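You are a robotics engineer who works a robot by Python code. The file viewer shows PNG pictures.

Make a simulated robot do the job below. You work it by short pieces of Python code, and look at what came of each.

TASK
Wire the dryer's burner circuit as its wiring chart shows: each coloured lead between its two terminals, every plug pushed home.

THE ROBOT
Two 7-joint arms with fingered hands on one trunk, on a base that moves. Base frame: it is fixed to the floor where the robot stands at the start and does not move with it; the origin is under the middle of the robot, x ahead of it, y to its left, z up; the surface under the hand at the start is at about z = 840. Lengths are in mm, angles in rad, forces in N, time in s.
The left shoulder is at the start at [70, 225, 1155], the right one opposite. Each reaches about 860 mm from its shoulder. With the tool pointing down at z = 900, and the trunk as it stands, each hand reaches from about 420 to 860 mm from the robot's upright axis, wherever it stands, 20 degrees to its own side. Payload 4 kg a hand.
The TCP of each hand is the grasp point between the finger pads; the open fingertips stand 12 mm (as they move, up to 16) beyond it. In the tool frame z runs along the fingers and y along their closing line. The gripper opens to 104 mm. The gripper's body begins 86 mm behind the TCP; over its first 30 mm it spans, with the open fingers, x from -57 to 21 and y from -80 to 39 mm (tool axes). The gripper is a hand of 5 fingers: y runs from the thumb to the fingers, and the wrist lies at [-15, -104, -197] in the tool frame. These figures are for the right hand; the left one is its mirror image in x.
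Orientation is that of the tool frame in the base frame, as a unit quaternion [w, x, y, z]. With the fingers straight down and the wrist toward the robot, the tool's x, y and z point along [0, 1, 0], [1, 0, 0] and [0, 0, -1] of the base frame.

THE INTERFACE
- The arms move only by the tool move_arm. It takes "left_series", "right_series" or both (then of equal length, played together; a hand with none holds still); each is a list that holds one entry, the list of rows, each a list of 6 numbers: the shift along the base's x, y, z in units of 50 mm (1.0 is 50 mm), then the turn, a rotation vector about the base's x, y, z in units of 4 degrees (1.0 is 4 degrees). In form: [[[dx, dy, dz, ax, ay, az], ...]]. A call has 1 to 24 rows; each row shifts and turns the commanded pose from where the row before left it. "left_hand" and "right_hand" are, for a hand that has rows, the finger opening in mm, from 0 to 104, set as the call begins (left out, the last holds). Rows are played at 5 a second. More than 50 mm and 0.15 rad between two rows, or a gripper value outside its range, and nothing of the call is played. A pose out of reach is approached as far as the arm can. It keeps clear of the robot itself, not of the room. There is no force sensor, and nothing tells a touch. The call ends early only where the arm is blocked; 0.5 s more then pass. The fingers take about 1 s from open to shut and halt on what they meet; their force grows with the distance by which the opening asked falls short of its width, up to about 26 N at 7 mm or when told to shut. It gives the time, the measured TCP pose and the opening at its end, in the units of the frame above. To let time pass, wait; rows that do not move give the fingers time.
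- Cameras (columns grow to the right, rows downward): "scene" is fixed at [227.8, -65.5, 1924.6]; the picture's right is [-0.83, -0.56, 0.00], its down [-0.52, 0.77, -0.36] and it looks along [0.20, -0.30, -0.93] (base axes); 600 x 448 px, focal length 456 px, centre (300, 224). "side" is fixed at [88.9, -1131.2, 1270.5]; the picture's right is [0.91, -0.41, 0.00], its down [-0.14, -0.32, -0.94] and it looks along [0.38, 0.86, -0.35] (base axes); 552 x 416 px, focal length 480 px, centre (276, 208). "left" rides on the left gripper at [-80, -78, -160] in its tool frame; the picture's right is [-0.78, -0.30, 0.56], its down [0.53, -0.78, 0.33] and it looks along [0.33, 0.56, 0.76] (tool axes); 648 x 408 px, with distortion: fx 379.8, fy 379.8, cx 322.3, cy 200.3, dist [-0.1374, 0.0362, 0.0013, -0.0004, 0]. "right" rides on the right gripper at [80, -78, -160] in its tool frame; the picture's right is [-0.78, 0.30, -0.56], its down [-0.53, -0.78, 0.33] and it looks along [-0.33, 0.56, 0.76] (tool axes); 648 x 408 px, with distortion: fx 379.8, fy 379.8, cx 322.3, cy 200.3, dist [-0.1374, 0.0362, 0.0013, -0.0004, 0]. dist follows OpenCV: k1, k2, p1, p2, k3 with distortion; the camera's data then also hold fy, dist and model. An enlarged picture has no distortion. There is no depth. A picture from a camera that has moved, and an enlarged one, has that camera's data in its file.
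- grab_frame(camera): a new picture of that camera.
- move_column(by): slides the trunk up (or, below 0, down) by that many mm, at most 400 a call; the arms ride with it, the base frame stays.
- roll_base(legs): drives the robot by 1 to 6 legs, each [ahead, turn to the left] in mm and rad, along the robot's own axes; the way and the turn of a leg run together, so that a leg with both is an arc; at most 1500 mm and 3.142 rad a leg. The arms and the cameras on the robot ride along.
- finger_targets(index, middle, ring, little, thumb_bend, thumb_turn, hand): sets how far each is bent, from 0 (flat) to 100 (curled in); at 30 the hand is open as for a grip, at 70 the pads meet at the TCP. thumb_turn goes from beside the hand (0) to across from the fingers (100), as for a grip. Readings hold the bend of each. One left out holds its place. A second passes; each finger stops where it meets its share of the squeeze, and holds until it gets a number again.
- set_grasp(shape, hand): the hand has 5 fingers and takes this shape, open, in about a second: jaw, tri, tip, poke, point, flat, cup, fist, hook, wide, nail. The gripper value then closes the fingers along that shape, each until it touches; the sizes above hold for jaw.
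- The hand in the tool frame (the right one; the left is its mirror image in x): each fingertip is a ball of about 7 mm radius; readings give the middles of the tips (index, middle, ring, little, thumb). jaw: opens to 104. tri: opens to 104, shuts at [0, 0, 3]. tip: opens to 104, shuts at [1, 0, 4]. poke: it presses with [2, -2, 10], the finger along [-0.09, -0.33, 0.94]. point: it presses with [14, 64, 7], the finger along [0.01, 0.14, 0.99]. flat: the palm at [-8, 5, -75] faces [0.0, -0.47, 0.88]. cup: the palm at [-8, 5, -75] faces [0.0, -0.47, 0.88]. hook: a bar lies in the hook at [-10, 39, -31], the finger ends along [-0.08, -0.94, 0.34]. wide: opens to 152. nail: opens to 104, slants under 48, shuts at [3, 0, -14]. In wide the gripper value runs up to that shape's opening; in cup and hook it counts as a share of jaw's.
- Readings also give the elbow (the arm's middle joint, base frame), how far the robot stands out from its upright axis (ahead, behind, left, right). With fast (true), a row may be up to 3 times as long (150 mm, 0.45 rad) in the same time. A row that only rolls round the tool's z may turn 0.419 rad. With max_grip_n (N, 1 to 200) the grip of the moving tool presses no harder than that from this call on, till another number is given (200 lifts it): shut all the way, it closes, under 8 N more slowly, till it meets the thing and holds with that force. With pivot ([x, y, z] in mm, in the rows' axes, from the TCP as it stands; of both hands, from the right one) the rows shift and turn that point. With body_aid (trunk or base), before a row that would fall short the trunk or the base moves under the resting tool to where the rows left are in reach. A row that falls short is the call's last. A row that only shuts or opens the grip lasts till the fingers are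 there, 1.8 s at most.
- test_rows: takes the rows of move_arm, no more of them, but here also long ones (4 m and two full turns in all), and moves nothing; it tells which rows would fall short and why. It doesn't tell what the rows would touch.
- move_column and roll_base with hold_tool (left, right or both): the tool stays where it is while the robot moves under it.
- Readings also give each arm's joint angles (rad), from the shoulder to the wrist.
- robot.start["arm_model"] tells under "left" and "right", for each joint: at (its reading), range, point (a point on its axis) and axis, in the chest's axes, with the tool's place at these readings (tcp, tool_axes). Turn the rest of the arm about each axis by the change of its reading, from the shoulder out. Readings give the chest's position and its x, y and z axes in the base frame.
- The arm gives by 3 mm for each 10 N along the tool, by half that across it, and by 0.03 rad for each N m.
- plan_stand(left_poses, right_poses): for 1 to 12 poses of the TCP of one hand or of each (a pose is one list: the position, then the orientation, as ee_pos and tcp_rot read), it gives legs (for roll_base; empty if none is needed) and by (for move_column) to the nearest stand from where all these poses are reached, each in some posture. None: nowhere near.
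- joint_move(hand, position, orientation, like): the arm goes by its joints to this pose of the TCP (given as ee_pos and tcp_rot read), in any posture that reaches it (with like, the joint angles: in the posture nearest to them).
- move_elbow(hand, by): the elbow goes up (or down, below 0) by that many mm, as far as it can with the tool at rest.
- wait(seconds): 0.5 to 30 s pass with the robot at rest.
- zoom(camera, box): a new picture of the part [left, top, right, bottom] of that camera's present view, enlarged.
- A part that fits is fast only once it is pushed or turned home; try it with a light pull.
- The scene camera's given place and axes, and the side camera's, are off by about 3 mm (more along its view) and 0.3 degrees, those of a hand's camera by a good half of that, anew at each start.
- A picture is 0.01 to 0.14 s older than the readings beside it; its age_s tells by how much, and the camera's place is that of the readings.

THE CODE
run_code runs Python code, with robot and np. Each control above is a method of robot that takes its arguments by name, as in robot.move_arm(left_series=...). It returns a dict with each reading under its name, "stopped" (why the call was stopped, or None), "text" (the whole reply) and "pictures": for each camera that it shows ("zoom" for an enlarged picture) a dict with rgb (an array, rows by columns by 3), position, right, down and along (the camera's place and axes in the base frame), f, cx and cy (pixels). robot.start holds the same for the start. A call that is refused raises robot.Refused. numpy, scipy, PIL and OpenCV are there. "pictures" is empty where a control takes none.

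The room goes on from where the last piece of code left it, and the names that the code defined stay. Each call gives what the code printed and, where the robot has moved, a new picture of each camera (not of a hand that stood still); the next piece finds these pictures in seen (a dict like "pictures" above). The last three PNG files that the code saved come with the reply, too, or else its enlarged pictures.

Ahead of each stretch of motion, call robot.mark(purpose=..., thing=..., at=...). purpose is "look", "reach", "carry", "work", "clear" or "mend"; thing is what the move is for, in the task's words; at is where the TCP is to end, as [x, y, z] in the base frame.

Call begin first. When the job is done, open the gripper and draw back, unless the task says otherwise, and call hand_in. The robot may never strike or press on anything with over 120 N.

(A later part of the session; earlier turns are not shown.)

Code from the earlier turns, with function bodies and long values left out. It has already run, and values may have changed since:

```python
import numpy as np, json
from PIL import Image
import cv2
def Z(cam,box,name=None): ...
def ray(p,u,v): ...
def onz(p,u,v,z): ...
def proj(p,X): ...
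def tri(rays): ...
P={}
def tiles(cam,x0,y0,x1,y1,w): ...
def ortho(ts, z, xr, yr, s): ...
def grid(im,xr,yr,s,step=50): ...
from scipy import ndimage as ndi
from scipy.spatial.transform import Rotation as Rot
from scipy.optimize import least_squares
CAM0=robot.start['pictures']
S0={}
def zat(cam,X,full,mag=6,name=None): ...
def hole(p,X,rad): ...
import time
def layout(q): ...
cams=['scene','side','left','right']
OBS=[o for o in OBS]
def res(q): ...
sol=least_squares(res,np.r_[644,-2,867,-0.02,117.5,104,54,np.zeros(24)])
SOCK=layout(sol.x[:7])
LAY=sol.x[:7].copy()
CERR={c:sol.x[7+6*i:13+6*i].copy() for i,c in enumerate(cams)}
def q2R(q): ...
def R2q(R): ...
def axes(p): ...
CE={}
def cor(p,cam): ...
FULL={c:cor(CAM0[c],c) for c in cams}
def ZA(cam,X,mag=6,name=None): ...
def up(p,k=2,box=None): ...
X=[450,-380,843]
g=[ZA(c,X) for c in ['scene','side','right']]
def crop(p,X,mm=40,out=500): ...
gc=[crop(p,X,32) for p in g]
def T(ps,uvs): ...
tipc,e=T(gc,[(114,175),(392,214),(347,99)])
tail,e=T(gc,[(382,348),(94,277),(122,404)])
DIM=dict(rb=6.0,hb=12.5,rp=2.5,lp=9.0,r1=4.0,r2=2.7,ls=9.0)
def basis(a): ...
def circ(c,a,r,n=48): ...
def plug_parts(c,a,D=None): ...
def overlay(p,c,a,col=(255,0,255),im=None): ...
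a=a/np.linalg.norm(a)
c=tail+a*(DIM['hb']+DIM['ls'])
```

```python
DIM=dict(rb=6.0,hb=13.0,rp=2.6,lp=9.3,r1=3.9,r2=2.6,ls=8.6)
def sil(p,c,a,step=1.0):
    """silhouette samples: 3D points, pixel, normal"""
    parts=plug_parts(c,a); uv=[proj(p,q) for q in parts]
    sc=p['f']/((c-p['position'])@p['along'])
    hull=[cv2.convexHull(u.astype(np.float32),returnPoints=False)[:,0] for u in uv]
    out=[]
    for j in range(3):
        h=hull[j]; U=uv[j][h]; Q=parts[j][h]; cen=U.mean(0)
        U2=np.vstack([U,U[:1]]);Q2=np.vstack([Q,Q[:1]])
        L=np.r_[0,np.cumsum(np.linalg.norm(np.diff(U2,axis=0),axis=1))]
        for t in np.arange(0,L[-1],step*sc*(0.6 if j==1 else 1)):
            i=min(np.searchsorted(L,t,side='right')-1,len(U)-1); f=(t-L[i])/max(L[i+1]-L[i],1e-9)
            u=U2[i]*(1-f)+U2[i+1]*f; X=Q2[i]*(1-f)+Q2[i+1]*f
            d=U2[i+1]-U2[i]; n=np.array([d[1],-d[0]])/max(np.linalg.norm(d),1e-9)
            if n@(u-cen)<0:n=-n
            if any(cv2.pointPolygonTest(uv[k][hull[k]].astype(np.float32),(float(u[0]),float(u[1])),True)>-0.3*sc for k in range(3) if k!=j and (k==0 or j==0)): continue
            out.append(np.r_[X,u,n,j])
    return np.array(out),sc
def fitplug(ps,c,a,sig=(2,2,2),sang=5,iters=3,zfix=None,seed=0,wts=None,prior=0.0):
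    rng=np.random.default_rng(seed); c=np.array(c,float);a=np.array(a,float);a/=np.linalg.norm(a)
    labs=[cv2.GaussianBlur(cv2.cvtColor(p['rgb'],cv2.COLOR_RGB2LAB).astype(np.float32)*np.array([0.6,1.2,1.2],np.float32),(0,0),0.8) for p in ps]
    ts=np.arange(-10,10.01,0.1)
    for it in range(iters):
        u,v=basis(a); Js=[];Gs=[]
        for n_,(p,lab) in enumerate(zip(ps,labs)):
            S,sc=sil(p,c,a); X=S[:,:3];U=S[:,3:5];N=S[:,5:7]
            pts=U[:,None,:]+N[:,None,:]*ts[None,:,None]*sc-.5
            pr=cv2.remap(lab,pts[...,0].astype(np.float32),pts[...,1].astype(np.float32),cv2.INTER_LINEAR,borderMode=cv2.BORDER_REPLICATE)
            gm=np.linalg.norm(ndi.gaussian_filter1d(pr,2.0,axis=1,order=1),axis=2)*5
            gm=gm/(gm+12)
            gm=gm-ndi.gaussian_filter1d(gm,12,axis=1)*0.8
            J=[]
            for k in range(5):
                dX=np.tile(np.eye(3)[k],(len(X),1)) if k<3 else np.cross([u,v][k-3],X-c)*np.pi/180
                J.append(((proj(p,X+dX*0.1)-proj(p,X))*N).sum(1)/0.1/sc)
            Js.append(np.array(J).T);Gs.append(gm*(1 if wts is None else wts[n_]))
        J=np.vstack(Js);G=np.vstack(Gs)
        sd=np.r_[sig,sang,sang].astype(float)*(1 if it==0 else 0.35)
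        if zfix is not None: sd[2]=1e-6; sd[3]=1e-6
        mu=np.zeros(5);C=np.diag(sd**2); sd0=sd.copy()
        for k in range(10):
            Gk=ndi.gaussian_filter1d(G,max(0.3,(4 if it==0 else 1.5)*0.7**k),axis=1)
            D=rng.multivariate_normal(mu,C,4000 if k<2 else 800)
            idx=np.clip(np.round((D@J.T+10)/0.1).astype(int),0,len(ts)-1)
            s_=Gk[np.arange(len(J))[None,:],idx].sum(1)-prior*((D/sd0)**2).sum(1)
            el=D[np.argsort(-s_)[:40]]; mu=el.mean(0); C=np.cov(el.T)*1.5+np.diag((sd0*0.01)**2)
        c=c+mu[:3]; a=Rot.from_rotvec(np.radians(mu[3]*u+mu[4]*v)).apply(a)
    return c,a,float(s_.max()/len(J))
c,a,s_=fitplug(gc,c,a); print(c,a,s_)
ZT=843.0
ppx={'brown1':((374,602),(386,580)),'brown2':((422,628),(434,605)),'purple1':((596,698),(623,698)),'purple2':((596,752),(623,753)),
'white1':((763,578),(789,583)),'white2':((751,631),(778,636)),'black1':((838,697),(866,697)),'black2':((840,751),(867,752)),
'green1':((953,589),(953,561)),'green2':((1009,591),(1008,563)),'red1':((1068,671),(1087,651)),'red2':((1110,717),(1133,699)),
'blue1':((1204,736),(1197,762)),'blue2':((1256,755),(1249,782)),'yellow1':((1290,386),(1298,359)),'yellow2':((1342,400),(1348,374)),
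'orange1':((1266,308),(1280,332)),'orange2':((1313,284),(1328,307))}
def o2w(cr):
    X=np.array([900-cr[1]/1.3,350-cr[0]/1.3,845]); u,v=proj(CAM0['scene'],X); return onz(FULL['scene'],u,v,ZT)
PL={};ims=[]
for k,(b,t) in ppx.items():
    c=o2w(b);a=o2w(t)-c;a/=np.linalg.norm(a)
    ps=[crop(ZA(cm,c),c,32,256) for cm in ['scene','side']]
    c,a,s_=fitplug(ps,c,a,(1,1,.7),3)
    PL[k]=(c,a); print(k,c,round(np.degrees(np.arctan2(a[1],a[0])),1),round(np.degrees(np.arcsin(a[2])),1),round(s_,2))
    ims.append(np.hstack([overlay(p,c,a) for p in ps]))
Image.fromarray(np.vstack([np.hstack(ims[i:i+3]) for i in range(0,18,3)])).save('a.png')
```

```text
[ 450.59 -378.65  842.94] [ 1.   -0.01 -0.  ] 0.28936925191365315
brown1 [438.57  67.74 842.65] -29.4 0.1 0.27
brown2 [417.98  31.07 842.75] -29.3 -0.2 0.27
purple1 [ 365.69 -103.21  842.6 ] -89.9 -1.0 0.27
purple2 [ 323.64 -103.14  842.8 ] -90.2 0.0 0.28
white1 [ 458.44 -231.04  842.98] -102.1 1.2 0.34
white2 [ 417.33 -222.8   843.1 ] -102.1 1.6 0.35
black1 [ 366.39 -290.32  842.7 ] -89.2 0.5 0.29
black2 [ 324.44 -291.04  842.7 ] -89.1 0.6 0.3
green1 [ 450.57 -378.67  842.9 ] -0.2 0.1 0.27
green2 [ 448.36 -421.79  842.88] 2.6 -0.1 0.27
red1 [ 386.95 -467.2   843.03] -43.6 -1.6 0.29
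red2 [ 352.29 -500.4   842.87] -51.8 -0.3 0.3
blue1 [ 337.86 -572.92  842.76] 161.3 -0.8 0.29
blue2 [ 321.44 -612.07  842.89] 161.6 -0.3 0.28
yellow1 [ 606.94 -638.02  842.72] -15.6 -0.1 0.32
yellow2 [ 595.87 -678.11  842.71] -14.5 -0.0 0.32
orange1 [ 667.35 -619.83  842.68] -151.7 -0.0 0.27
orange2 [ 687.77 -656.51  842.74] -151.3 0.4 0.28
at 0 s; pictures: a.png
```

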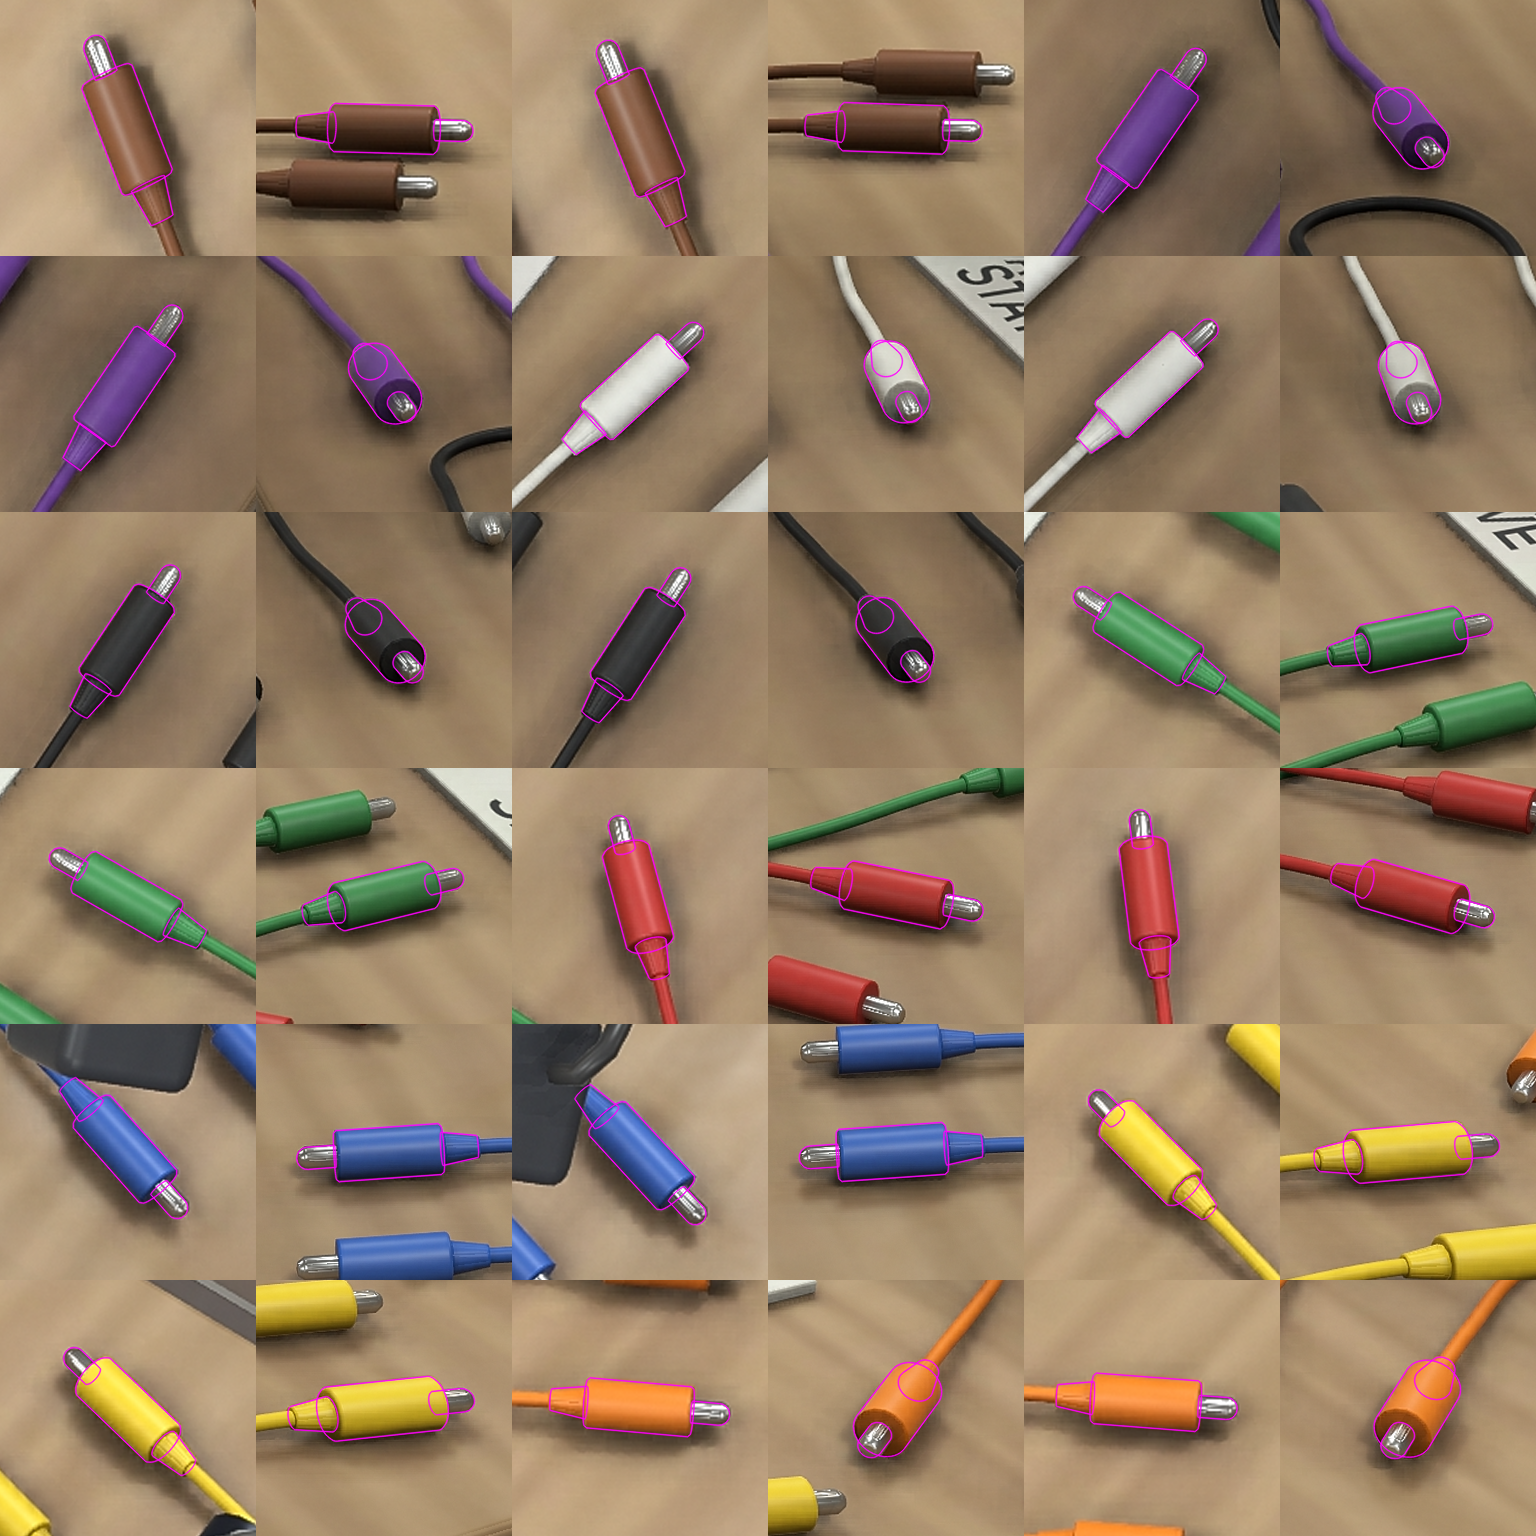

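```python
F=FULL
print('chart TR',T([F['scene'],F['side']],[(196,34),(523.5,93)]))
print('chart BR',T([F['scene'],F['side']],[(252.5,144),(451,273)]))
print('chart TL',T([F['left'],F['side']],[(225,54),(352,70)]))
print('chart BL',T([F['left'],F['side']],[(416,251),(315.5,188)]))
for uv in [(258,76),(422,163),(16,344)]: print('table',onz(F['scene'],*uv,836.75))
for uv in [(152,189),(270,408)]: print('table',onz(F['side'],*uv,836.75))
AM=robot.start['arm_model']
def rodr(k,t):
    K=np.array([[0,-k[2],k[1]],[k[2],0,-k[0]],[-k[1],k[0],0]]); return np.eye(3)+np.sin(t)*K+(1-np.cos(t))*K@K
class Arm:
    def __init__(s,h):
        m=AM[h]; s.q0=np.array(m['at']); s.lo,s.hi=np.array(m['range']).T
        s.p=np.array(m['point']); s.ax=np.array(m['axis']); s.ax/=np.linalg.norm(s.ax,axis=1)[:,None]
        s.t=np.array(m['tcp']); R=np.array(m['tool_axes']).T; U,_,V=np.linalg.svd(R); s.R=U@V
    def fk(s,q):
        R=np.eye(3);t=np.zeros(3);ps=[];ax=[]
        for i in range(7):
            ps.append(R@s.p[i]+t);ax.append(R@s.ax[i])
            Ri=rodr(s.ax[i],q[i]-s.q0[i]); t=t+R@(s.p[i]-Ri@s.p[i]); R=R@Ri
        return R@s.t+t,R@s.R,np.array(ps),np.array(ax)
    def ik(s,p,R,q,n=60,mid=0.0):
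        q=np.array(q,float)
        for it in range(n):
            t,Rc,ps,ax=s.fk(q); e=np.r_[(p-t)/200,Rot.from_matrix(R@Rc.T).as_rotvec()]
            J=np.vstack([np.cross(ax,t-ps).T/200,ax.T])
            if np.linalg.norm(e)<2e-3 and (mid==0 or it>n-10): break
            W=np.ones(7)
            for _ in range(3):
                Jw=J*W; Ji=(Jw.T@np.linalg.inv(Jw@Jw.T+1e-3*np.eye(6)))*W[:,None]
                dq=Ji@e
                if mid and it<n-15:
                    x=(q-(s.lo+s.hi)/2)/((s.hi-s.lo)/2); g=-mid*x**5*W
                    dq=dq+g-Ji@(J@g)
                bad=((q>=s.hi-0.02)&(dq>0))|((q<=s.lo+0.02)&(dq<0))
                if not (bad&(W>0)).any():break
                W[bad]=0
            m=np.abs(dq).max(); dq*=min(1,0.35/max(m,1e-9)); q=np.clip(q+dq,s.lo+0.02,s.hi-0.02)
        t,Rc,ps,ax=s.fk(q)
        return q,np.linalg.norm(p-t),np.linalg.norm(Rot.from_matrix(R@Rc.T).as_rotvec())
ARM={h:Arm(h) for h in('left','right')}
for h in ARM:
    t,R,ps,ax=ARM[h].fk(robot.start[h+'_joint angles']); print(h,t+robot.start['chest position'],robot.start[h+'_ee_pos']); print(R); print((ps-t)@R)
```

```text
chart TR (array([ 819.05, -536.85, 1165.22]), [0.43, 0.43])
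chart BR (array([ 709.2 , -532.11,  837.56]), [5.29, 5.29])
chart TL (array([ 834.59,   24.87, 1165.94]), [3.61, 3.61])
chart BL (array([728.84,  27.86, 837.44]), [1.83, 1.83])
table [ 826.52 -722.31  836.75]
table [ 291.34 -738.1   836.75]
table [842.58 209.89 836.75]
table [298.82 216.75 836.75]
table [ 270.27 -705.21  836.75]
left [ 610.59   -1.32 1165.28] [610.8, -1.7, 1164.5]
[[-0.  1. -0.]
 [ 1.  0. -0.]
 [-0. -0. -1.]]
[[ 156.5  -540.21    9.44]
 [ 226.5  -540.18    9.42]
 [ 222.17 -441.87   19.87]
 [ 199.69 -211.18   28.55]
 [ 141.94 -164.08  -39.88]
 [  15.06 -104.4  -197.3 ]
 [  15.07  -71.3  -153.3 ]]
right [ 392.91 -467.5  1124.09] [392.9, -467.4, 1123.3]
[[-0.  1.  0.]
 [ 1.  0.  0.]
 [ 0.  0. -1.]]
[[ 312.47 -322.53  -32.12]
 [ 242.47 -322.54  -32.14]
 [ 147.25 -317.57   -5.71]
 [ -78.4  -292.63   41.61]
 [ -70.89 -227.82  -35.79]
 [ -14.98 -104.4  -197.26]
 [ -15.01  -71.32 -153.34]]
at 0 s; pictures: none, as the robot has not moved
```

```python
robot.mark(purpose='reach',thing='lead plug',at=[392.9,-467.4,1123.3])
r=robot.set_grasp(shape='tip',hand='right'); print(r['text']); ST=r
P['h1']=Z('side',[190,0,380,143],'a.png')
P['h2']=Z('scene',[305,100,435,197],'b.png')
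```

```text
time_s: 0.9
left_ee_pos: [610.7, -1.7, 1164.5]
left_tcp_rot: [0.0, 0.707, 0.708, 0.0]
left_finger_gap: 103.7
left_shape: jaw
left_bend: [30.0, 30.0, 30.0, 30.0, 30.0, 97.0]
left_fingertips: [[-6.0, 57.8, 3.1], [10.6, 58.7, 4.7], [28.5, 60.0, -0.2], [43.5, 57.3, -19.2], [0.2, -59.9, 2.2]]
left_joint angles: [1.464, -0.044, -0.654, 1.34, 0.483, -2.011, 0.728]
left_elbow: [402.0, 197.2, 1136.3]
right_ee_pos: [392.8, -467.4, 1123.4]
right_tcp_rot: [-0.001, 0.707, 0.708, 0.0]
right_finger_gap: 103.4
right_shape: tip
right_bend: [31.0, 90.0, 92.0, 92.0, 30.0, 97.0]
right_fingertips: [[0.8, 58.2, 3.6], [-9.7, -3.9, -41.2], [-24.0, -8.2, -51.6], [-37.0, -8.8, -54.9], [0.1, -59.7, 2.3]]
right_joint angles: [0.185, 1.295, 0.654, 2.016, 1.419, -1.833, 0.278]
right_elbow: [101.1, -547.6, 1081.2]
trunk travel left (down, up): [-650.0, 290.0]
robot x, y, heading: [4.5, -2.3, -0.0]
stands out: [687.0, 270.0, 308.0, 614.0]
chest position: [0.4, -0.4, 1156.0]
chest axes: [[1.0, 0.0, -0.0001], [0.0, 1.0, 0.0002], [0.0001, -0.0002, 1.0]]
at 1 s; pictures: scene, side, a.png, b.png
```

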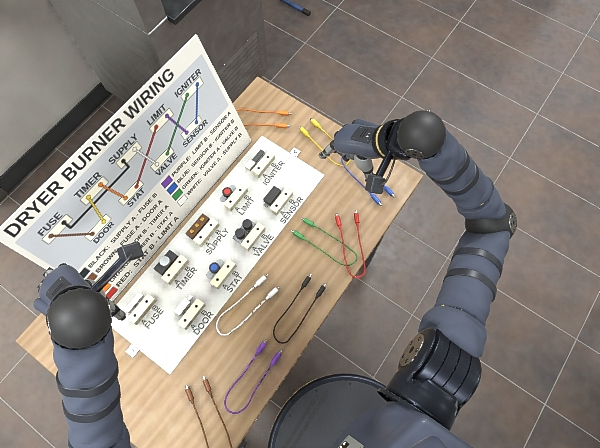

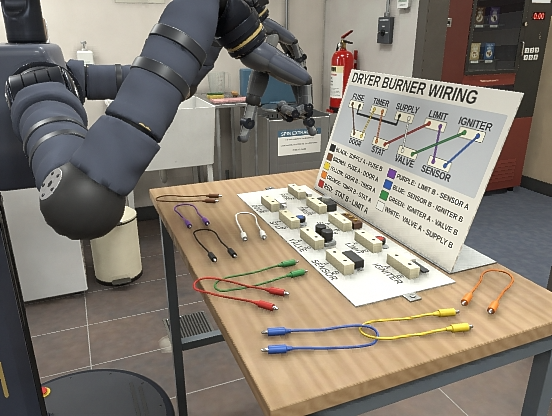

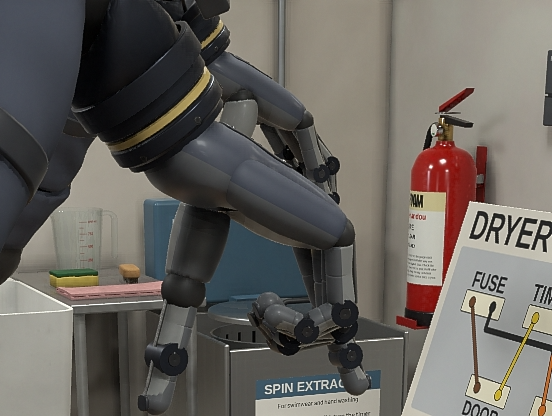

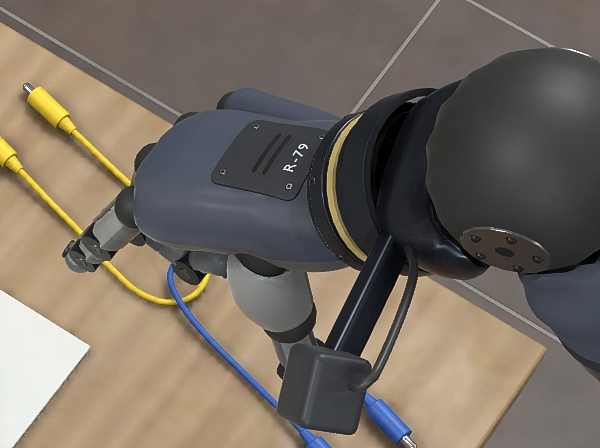

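```python
def tool(h,r=None):
    r=r or ST; return np.array(r[h+'_ee_pos'],float),q2R(r[h+'_tcp_rot'])
tp,TR=tool('right')
FULL['right']=cor(robot.grab_frame(camera='right')['pictures']['right'],'right')
def W(x): return tp+np.array(x,float)@TR.T
# capsule model of the right hand, tool frame: (p0,p1,r)
def handcaps(gap):
    g=gap/2+7; f=(gap-12)/92
    L=lambda a,b:tuple(np.array(a)*(1-f)+np.array(b)*f)
    idd=L((7,29,-7),(3,55,-12)); ipp=L((11,40,-28),(9,51,-36)); 
    return [((1,g,3.8),idd,8.5),(idd,ipp,9.5),(ipp,(13,32,-74),10),
     ((0,-g,2.5),L((0,-27,-16),(0,-55,-24)),9),(L((0,-27,-16),(0,-55,-24)),L((0,-36,-48),(0,-50,-55)),10),(L((0,-36,-48),(0,-50,-55)),(0,-37,-100),17),
     ((-10,-4,-41),(-9,12,-26),9),((-9,12,-26),(-9,38,-31),9.5),((-9,38,-31),(-8,34,-76),10),
     ((-24,-8,-52),(-26,6,-32),9),((-26,6,-32),(-27,32,-34),9.5),((-27,32,-34),(-28,32,-76),10),
     ((-37,-9,-55),(-41,6,-39),9),((-41,6,-39),(-44,28,-42),9.5),((-44,28,-42),(-46,26,-80),10),
     ((6,26,-80),(4,-45,-130),18),((-40,20,-82),(-34,-45,-130),18),((-15,24,-82),(-15,-45,-130),20),
     ((-15,-50,-126),(-15,-60,-139),40),((-15,-60,-139),(-15,-104,-197),42),((-15,-104,-197),(-15,-104,-197),54),
     ((15,-75,-160),(85,-85,-172),10),((85,-86,-172),(85,-86,-172),26)]
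def drawcaps(p,caps,tp,TR,im=None):
    im=p['rgb'].copy() if im is None else im
    for a,b,r in caps:
        pts=[]
        for e in(a,b):
            X=tp+TR@np.array(e,float); w=X-p['position']
            if w@p['along']<r+5: continue
            w/=np.linalg.norm(w); pts.append(proj(p,circ(X,w,r,24)))
        if pts:
            h=cv2.convexHull(np.vstack(pts).astype(np.float32)); cv2.polylines(im,[np.round(h).astype(np.int32)],True,(255,255,0),1,cv2.LINE_AA)
    return im
a=crop(ZA('side',W([0,0,-50]),4),W([0,0,-50]),75,700); b=crop(ZA('scene',W([20,-35,-95]),3),W([20,-35,-95]),140,700)
Image.fromarray(np.hstack([drawcaps(p,handcaps(104),tp,TR) for p in(a,b)])).save('a.png')
c=ZA('right',W([0,10,-25]),1.8)
Image.fromarray(np.hstack([c['rgb'],drawcaps(c,handcaps(104)[:15],tp,TR)])).save('b.png')
```

```text
at 1 s; pictures: a.png, b.png
```

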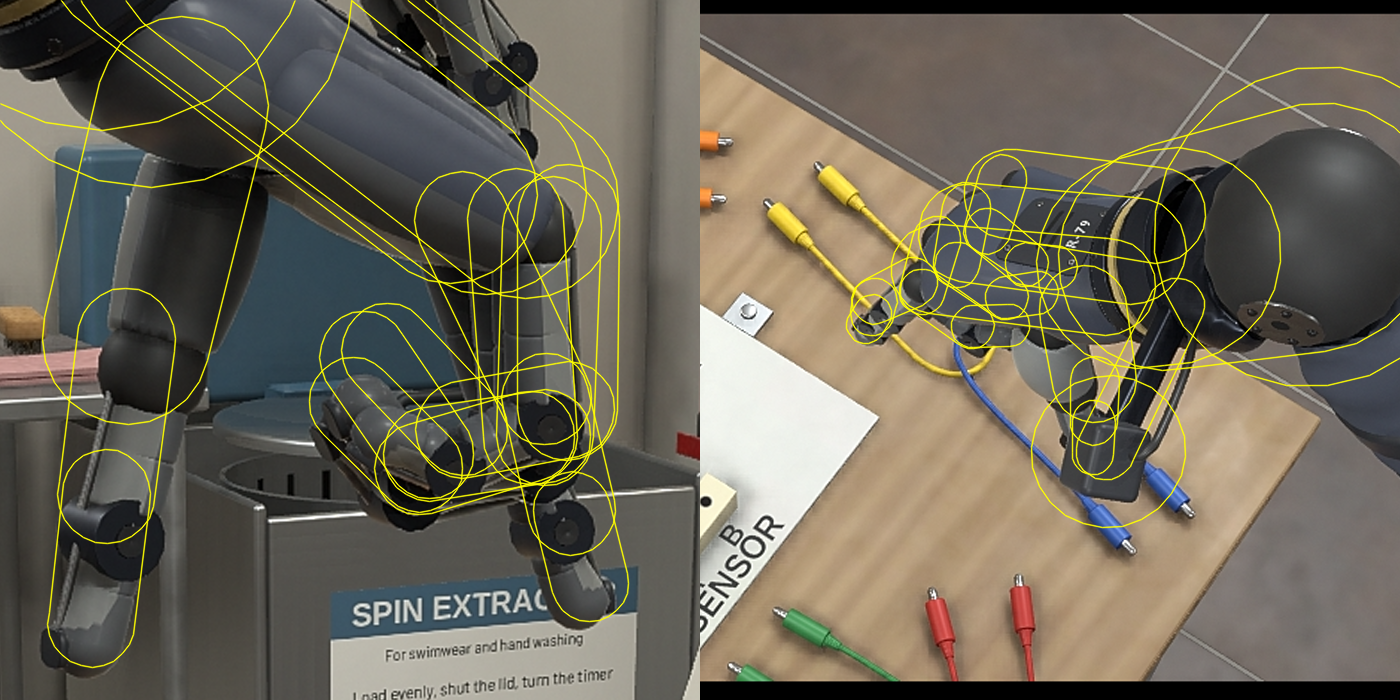

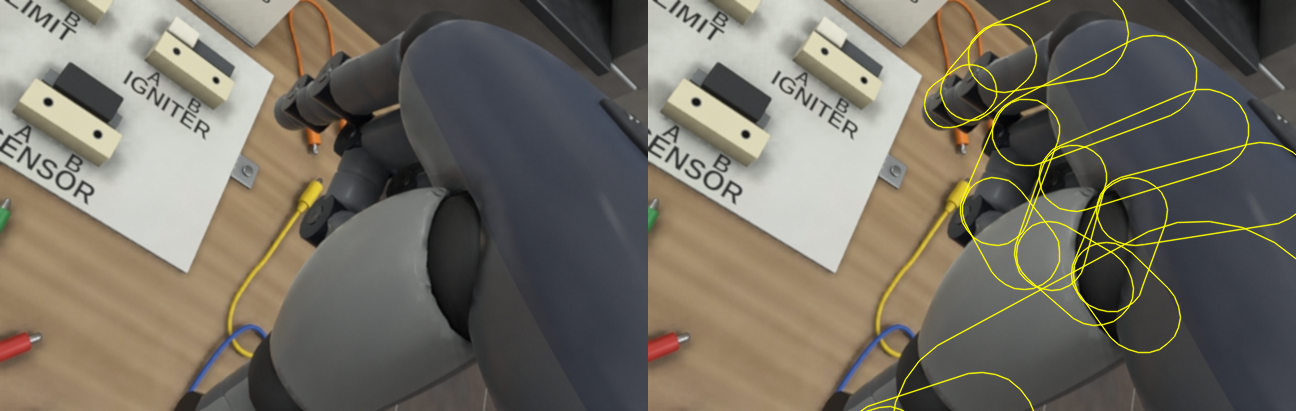

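```python
ZTAB=836.75; ZS=SOCK['FUSE A'][2]
PINCH=np.array([0.5,0,3.2])
def frame_t(h,opt,th):
    s=(1 if opt=='A' else -1)*(1 if h=='right' else -1); t=np.radians(th)
    return np.array([s*np.sin(t),0,np.cos(t)]),np.array([-s*np.cos(t),0,np.sin(t)])
def align(a,d,A,D):
    return np.stack([A,D,np.cross(A,D)],1)@np.stack([a,d,np.cross(a,d)],1).T
def hv(deg): return np.array([np.cos(np.radians(deg)),np.sin(np.radians(deg)),0])
DN=np.array([0,0,-1.])
def Rpick(h,opt,th,psi): return align(*frame_t(h,opt,th),hv(psi),DN)
def Rins(h,opt,th,chi): return align(*frame_t(h,opt,th),DN,hv(chi))
def spheres(h,gap):
    out=[]
    caps=handcaps(gap)
    caps[6]=((-10,-4,-41),(-10,4,-23),9);caps[7]=((-10,4,-23),(-9,36,-31),9)
    for i,(a,b,r) in enumerate(caps):
        a=np.array(a,float);b=np.array(b,float);n=int(np.linalg.norm(b-a)/(r*0.7))+2
        for t in np.linspace(0,1,n): out.append(np.r_[a+(b-a)*t,r,i])
    out=np.array(out)
    if h=='left': out[:,0]*=-1
    return out
BA=LAY[3]; BX=np.array([np.cos(BA),np.sin(BA),0]); BY=np.array([-np.sin(BA),np.cos(BA),0])
def boxd(X,c,ax,hs):
    q=np.abs((X-c)@ax)-hs; return np.linalg.norm(np.maximum(q,0),axis=1)+np.minimum(q.max(1),0)
BAX=np.stack([BX,BY,[0,0,1]],1)
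ct=np.radians(18.2); CAX=np.stack([BX*np.cos(ct)-np.array([0,0,np.sin(ct)]),BY,BX*np.sin(ct)+np.array([0,0,np.cos(ct)])],1)
def envd(X,plugs=()):
    D={}
    D['table']=boxd(X,np.array([556,-255,ZTAB-20]),BAX,np.array([280,475,20]))
    D['chart']=boxd(X,np.array([775,-255,1001.5]),CAX,np.array([3,283,175]))
    bl=[]
    for n in ['FUSE','TIMER','SUPPLY','LIMIT','IGNITER','DOOR','STAT','VALVE','SENSOR']:
        c=(SOCK[n+' A']+SOCK[n+' B'])/2
        bl.append(boxd(X,c-[0,0,13],BAX,np.array([11,36,13])))
        bl.append(boxd(X,c+BX*27-[0,0,11],BAX,np.array([15,32,15])))
    D['blocks']=np.min(bl,0)
    if len(plugs):
        D['plugs']=np.min([np.linalg.norm(X-np.c_[np.tile(SOCK[k][:2],(len(X),1)),np.clip(X[:,2],ZS,ZS+32)],axis=1)-6 for k in plugs],0)
    return D
def armsph(h,q,chest):
    t,R,ps,ax=ARM[h].fk(q); ps=ps+chest; out=[]
    for a,b,r in[(ps[3],ps[5],48),(ps[1],ps[3],60)]:
        for s_ in np.linspace(0,1,8): out.append(np.r_[a+(b-a)*s_,r,99])
    return np.array(out)
def clear(h,p,R,gap,plugs=(),q=None,chest=None,skiptips=True):
    S=spheres(h,gap); X=p+S[:,:3]@R.T; rr=S[:,3]; idx=S[:,4]
    if q is not None:
        A=armsph(h,q,chest); X=np.vstack([X,A[:,:3]]); rr=np.r_[rr,A[:,3]]; idx=np.r_[idx,A[:,4]]
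    D=envd(X,plugs); out={}
    for k,d in D.items():
        d=d-rr
        if skiptips and k in('table','blocks'): d=np.where((idx==0)|(idx==3),99,d)
        i=np.argmin(d); out[k]=(round(float(d[i]),1),int(idx[i]))
    return out
SEEDS={h:[np.array(robot.start[h+'_joint angles'])] for h in ARM}
for h in ARM:
    sg=1 if h=='right' else -1
    SEEDS[h]+=[np.array(x) for x in([0.6,0.9,0.7*sg,1.5,1.0*sg,-1.2,0.0],[0.8,0.4,0.3*sg,1.3,0.3*sg,-1.0,1.0*sg],[0.8,0.6,1.0*sg,1.3,1.5*sg,-1.0,-1.0*sg])]
def reach(h,p,R,chest):
    best=None
    for q0 in SEEDS[h]:
        q,e,ea=ARM[h].ik(p-chest,R,q0,40,0.15)
        if e<1.5 and ea<0.01:
            m=np.minimum(q-ARM[h].lo,ARM[h].hi-q).min()
            if best is None or m>best[0]: best=(m,q)
            if m>0.25:break
    return best
CH=np.array([0.5,-0.3,1156.])
t0=time.time()
for k,(c,a) in PL.items():
    psi=np.degrees(np.arctan2(a[1],a[0])); s=f'{k:8s} {psi:6.0f} '
    for h,opt,th in[('right','B',45),('right','A',55),('left','B',45),('left','A',55)]:
        R=Rpick(h,opt,th,psi); p=c+[0,0,1.5]-R@PINCH
        b=reach(h,p,R,CH)
        cl=clear(h,p,R,30,(),None if b is None else b[1],CH); m=min(cl.items(),key=lambda x:x[1][0])
        s+=f"| {h[0]}{opt} {'--  ' if b is None else '%.2f'%b[0]} {m[0]:6s}{m[1][0]:6.1f}/{m[1][1]:<2d} "
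    print(s)
print(time.time()-t0)
```

```text
brown1      -29 | rB 0.40 table    1.8/1  | rA --   table    8.7/13 | lB 0.38 table    1.0/1  | lA 0.28 table    9.2/13 
brown2      -29 | rB 0.34 table    1.9/1  | rA --   table    8.8/13 | lB 0.32 table    1.2/1  | lA 0.23 table    9.3/13 
purple1     -90 | rB 0.17 table    1.7/1  | rA --   table    8.6/13 | lB 0.56 table    1.0/1  | lA 0.28 table    9.2/13 
purple2     -90 | rB 0.16 table    1.9/1  | rA 0.20 table    8.8/13 | lB 0.75 table    1.2/1  | lA 0.20 table    9.4/13 
white1     -102 | rB 0.27 table    2.1/1  | rA 0.07 table    9.0/13 | lB --   table    1.4/1  | lA 0.36 table    7.9/99 
white2     -102 | rB 0.25 table    2.2/1  | rA 0.11 table    9.1/13 | lB 0.15 table    1.5/1  | lA 0.40 table   -1.8/99 
black1      -89 | rB 0.07 table    1.8/1  | rA --   table    8.7/13 | lB 0.18 table    1.1/1  | lA 0.17 table    9.3/13 
black2      -89 | rB --   table    1.8/1  | rA --   table    8.7/13 | lB 0.21 table    1.1/1  | lA 0.15 table    9.3/13 
green1       -0 | rB 0.56 table    2.0/1  | rA 0.22 table    8.9/13 | lB --   table    1.3/1  | lA --   table    9.5/13 
green2        3 | rB 0.64 table    2.0/1  | rA 0.24 table    8.9/13 | lB --   table    1.3/1  | lA --   table    9.5/13 
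red1        -44 | rB 0.27 table    2.1/1  | rA 0.25 table    9.0/13 | lB --   table    1.4/1  | lA --   table    9.6/13 
red2        -52 | rB 0.25 table    2.0/1  | rA 0.24 table    8.9/13 | lB --   table    1.3/1  | lA --   table    9.5/13 
blue1       161 | rB 0.28 table    1.9/1  | rA 0.05 table    8.8/13 | lB --   table    1.2/1  | lA --   table    9.3/13 
blue2       162 | rB 0.28 table    2.0/1  | rA --   table    8.9/13 | lB --   table    1.3/1  | lA --   table    9.5/13 
yellow1     -16 | rB 0.41 table    1.8/1  | rA 0.72 table    8.7/13 | lB --   table    1.1/1  | lA --   table    9.3/13 
yellow2     -15 | rB --   table    1.8/1  | rA 0.81 table    8.7/13 | lB --   table    1.1/1  | lA --   table    9.3/13 
orange1    -152 | rB --   chart  -23.5/20 | rA --   chart    8.3/16 | lB --   table    1.1/1  | lA --   chart  -19.3/20 
orange2    -151 | rB --   chart  -42.5/20 | rA --   table    8.8/13 | lB --   table    1.1/1  | lA --   chart  -38.3/20 
6.460554122924805
at 1 s; pictures: none, as the robot has not moved
```

```python
order=sorted(SOCK,key=lambda k:-SOCK[k][1])
for dz in(0,120):
  print('trunk',dz)
  for h,opt,th in[('right','B',45)]:
    for k in ['FUSE A','DOOR A','TIMER B','STAT B','LIMIT A','VALVE B','SENSOR B','IGNITER B']:
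        s=f'{k:10s}'
        for chi in range(0,211,30):
            R=Rins(h,opt,th,chi); p=SOCK[k]+[0,0,16]-R@PINCH
            b=reach(h,p,R,CH+[0,0,dz])
            cl=clear(h,p,R,26,order[:order.index(k)],None if b is None else b[1],CH+[0,0,dz]); m=min(cl.items(),key=lambda x:x[1][0])
            s+=f"|{chi:3d} {'--  ' if b is None else '%.2f'%b[0]} {m[0][:2]}{m[1][0]:4.0f}/{m[1][1]:<2d}"
        print(s)
for k,(c,a) in PL.items():
    psi=np.degrees(np.arctan2(a[1],a[0])); s=f'{k:8s} {psi:6.0f} '
    for dz in(-120,-60,0,60,120,200):
        h,opt,th='right','B',45 if 'orange' not in k else 88
        R=Rpick(h,opt,th,psi); p=c+[0,0,1.5]-R@PINCH
        b=reach(h,p,R,CH+[0,0,dz])
        cl=clear(h,p,R,30,(),None if b is None else b[1],CH+[0,0,dz]); m=min(cl.items(),key=lambda x:x[1][0])
        s+=f"|{dz} {'--  ' if b is None else '%.2f'%b[0]} {m[0][:2]}{m[1][0]:4.0f}/{m[1][1]:<2d} "
    print(s)
```

```text
trunk 0
FUSE A    |  0 0.10 bl  12/14| 30 0.42 ta   9/99| 60 0.65 bl   8/13| 90 0.77 bl   5/13|120 0.64 bl   3/13|150 --   ch  -8/20|180 --   ch -45/19|210 --   ch -41/19
DOOR A    |  0 0.09 bl  18/1 | 30 0.33 bl  14/1 | 60 0.41 bl   8/13| 90 0.58 bl   5/13|120 0.91 bl   3/13|150 0.52 bl   8/13|180 --   pl  -3/16|210 --   ch  -6/20
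TIMER B   |  0 0.27 ta  -9/99| 30 0.58 ta   2/99| 60 0.73 bl   6/14| 90 1.03 bl   3/14|120 0.71 bl  13/12|150 --   ch  -8/20|180 --   ch -45/19|210 --   ch -41/19
STAT B    |  0 0.27 pl   2/3 | 30 0.30 pl  11/3 | 60 0.38 bl   6/14| 90 0.66 bl   3/14|120 0.72 bl  13/12|150 0.33 pl   7/1 |180 --   pl  -8/1 |210 --   ch  -6/20
LIMIT A   |  0 0.49 ta   9/99| 30 0.70 bl  10/13| 60 0.91 bl   8/13| 90 0.89 bl   5/13|120 --   bl   3/13|150 --   ch  -8/20|180 --   ch -45/19|210 --   ch -41/19
VALVE B   |  0 0.39 pl   2/3 | 30 0.33 pl  11/3 | 60 0.52 bl   6/14| 90 0.86 bl   3/14|120 0.53 bl  13/12|150 0.11 pl   7/1 |180 --   pl  -8/1 |210 --   ch  -6/20
SENSOR B  |  0 0.45 pl   2/3 | 30 0.51 pl  11/3 | 60 0.80 bl  15/1 | 90 0.66 bl  14/1 |120 0.27 bl  13/11|150 --   pl   7/1 |180 --   pl  -8/1 |210 --   ch  -6/20
IGNITER B |  0 0.75 pl   2/3 | 30 0.98 pl  11/3 | 60 1.00 bl  15/1 | 90 --   bl  14/1 |120 --   bl  13/11|150 --   ch  -6/16|180 --   ch -19/16|210 --   ch -41/19
trunk 120
FUSE A    |  0 0.08 bl  12/14| 30 0.35 bl  10/13| 60 0.55 bl   8/13| 90 0.68 bl   5/13|120 0.50 bl   3/13|150 --   ch  -8/20|180 --   ch -45/19|210 --   ch -41/19
DOOR A    |  0 0.21 bl  18/1 | 30 0.46 bl  14/1 | 60 0.65 bl   8/13| 90 0.83 bl   5/13|120 0.81 bl   3/13|150 0.56 bl   8/13|180 --   pl  -3/16|210 --   ch  -6/20
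TIMER B   |  0 0.34 pl   2/3 | 30 0.55 bl   8/13| 60 0.77 bl   6/14| 90 0.87 bl   3/14|120 0.46 bl  13/12|150 --   ch  -8/20|180 --   ch -45/19|210 --   ch -41/19
STAT B    |  0 0.38 pl   2/3 | 30 0.54 pl  11/3 | 60 0.63 bl   6/14| 90 0.91 bl   3/14|120 0.73 bl  13/12|150 0.34 pl   7/1 |180 --   pl  -8/1 |210 --   ch  -6/20
LIMIT A   |  0 0.50 bl  10/13| 30 0.68 bl  10/13| 60 0.92 bl   8/13| 90 0.78 bl   5/13|120 --   bl   3/13|150 --   ch  -8/20|180 --   ch -45/19|210 --   ch -41/19
VALVE B   |  0 0.44 pl   2/3 | 30 0.56 pl  11/3 | 60 0.77 bl   6/14| 90 0.87 bl   3/14|120 0.53 bl  13/12|150 --   pl   7/1 |180 --   pl  -8/1 |210 --   ch  -6/20
SENSOR B  |  0 0.47 pl   2/3 | 30 0.62 pl  11/3 | 60 0.85 bl  15/1 | 90 0.69 bl  14/1 |120 --   bl  13/11|150 --   pl   7/1 |180 --   pl  -8/1 |210 --   ch  -6/20
IGNITER B |  0 0.60 pl   2/3 | 30 0.82 pl  11/3 | 60 0.80 bl  15/1 | 90 --   bl  14/1 |120 --   bl  13/11|150 --   ch  -6/16|180 --   ch -19/16|210 --   ch -41/19
brown1      -29 |-120 0.18 ta  -1/99 |-60 0.28 ta   2/1  |0 0.40 ta   2/1  |60 0.57 ta   2/1  |120 0.57 ta   2/1  |200 0.52 ta   2/1  
brown2      -29 |-120 0.19 ta   2/1  |-60 0.25 ta   2/1  |0 0.34 ta   2/1  |60 0.46 ta   2/1  |120 0.61 ta   2/1  |200 0.60 ta   2/1  
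purple1     -90 |-120 0.27 ta   2/1  |-60 0.22 ta   2/1  |0 0.17 ta   2/1  |60 0.26 ta   2/1  |120 0.29 ta   2/1  |200 0.25 ta   2/1  
purple2     -90 |-120 0.21 ta   2/1  |-60 0.19 ta   2/1  |0 0.16 ta   2/1  |60 0.26 ta   2/1  |120 0.29 ta   2/1  |200 0.28 ta   2/1  
white1     -102 |-120 0.18 ta   2/1  |-60 0.18 ta  -2/99 |0 0.27 ta   2/1  |60 0.30 ta   2/1  |120 0.41 ta   2/1  |200 0.33 ta   2/1  
white2     -102 |-120 0.21 ta   2/1  |-60 0.17 ta   2/1  |0 0.25 ta   2/1  |60 0.29 ta   2/1  |120 0.27 ta   2/1  |200 0.30 ta   2/1  
black1      -89 |-120 --   ta   2/1  |-60 --   ta   2/1  |0 0.07 ta   2/1  |60 0.21 ta   2/1  |120 0.38 ta   2/1  |200 0.64 ta   2/1  
black2      -89 |-120 --   ta   2/1  |-60 --   ta   2/1  |0 --   ta   2/1  |60 0.12 ta   2/1  |120 0.30 ta   2/1  |200 0.57 ta   2/1  
green1       -0 |-120 0.44 ta   2/1  |-60 0.48 ta   2/1  |0 0.56 ta   2/1  |60 0.67 ta   2/1  |120 0.76 ta   2/1  |200 0.52 ta   2/1  
green2        3 |-120 0.56 ta   2/1  |-60 0.60 ta   2/1  |0 0.64 ta   2/1  |60 0.68 ta   2/1  |120 0.63 ta   2/1  |200 0.39 ta   2/1  
red1        -44 |-120 0.13 ta   2/1  |-60 0.18 ta   2/1  |0 0.27 ta   2/1  |60 0.40 ta   2/1  |120 0.55 ta   2/1  |200 0.59 ta   2/1  
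red2        -52 |-120 0.11 ta   2/1  |-60 0.16 ta   2/1  |0 0.25 ta   2/1  |60 0.38 ta   2/1  |120 0.53 ta   2/1  |200 0.53 ta   2/1  
blue1       161 |-120 0.26 ta -12/99 |-60 0.29 ta   2/1  |0 0.28 ta   2/1  |60 0.26 ta   2/1  |120 0.41 ta   2/1  |200 0.25 ta   2/1  
blue2       162 |-120 0.27 ta   2/1  |-60 0.29 ta   2/1  |0 0.28 ta   2/1  |60 0.25 ta   2/1  |120 0.44 ta   2/1  |200 0.30 ta   2/1  
yellow1     -16 |-120 0.60 ta   2/1  |-60 0.60 ta   2/1  |0 0.41 ta   2/1  |60 --   ta   2/1  |120 --   ta   2/1  |200 --   ta   2/1  
yellow2     -15 |-120 0.09 ta   2/1  |-60 --   ta   2/1  |0 --   ta   2/1  |60 --   ta   2/1  |120 --   ta   2/1  |200 --   ta   2/1  
orange1    -152 |-120 0.59 ta   9/1  |-60 0.57 ta   9/1  |0 0.45 ta   9/1  |60 --   ta   9/1  |120 --   ta   9/1  |200 --   ta   9/1  
orange2    -151 |-120 --   ta   9/1  |-60 --   ta   9/1  |0 --   ta   9/1  |60 --   ta   9/1  |120 --   ta   9/1  |200 --   ta   9/1
at 1 s; pictures: none, as the robot has not moved
```

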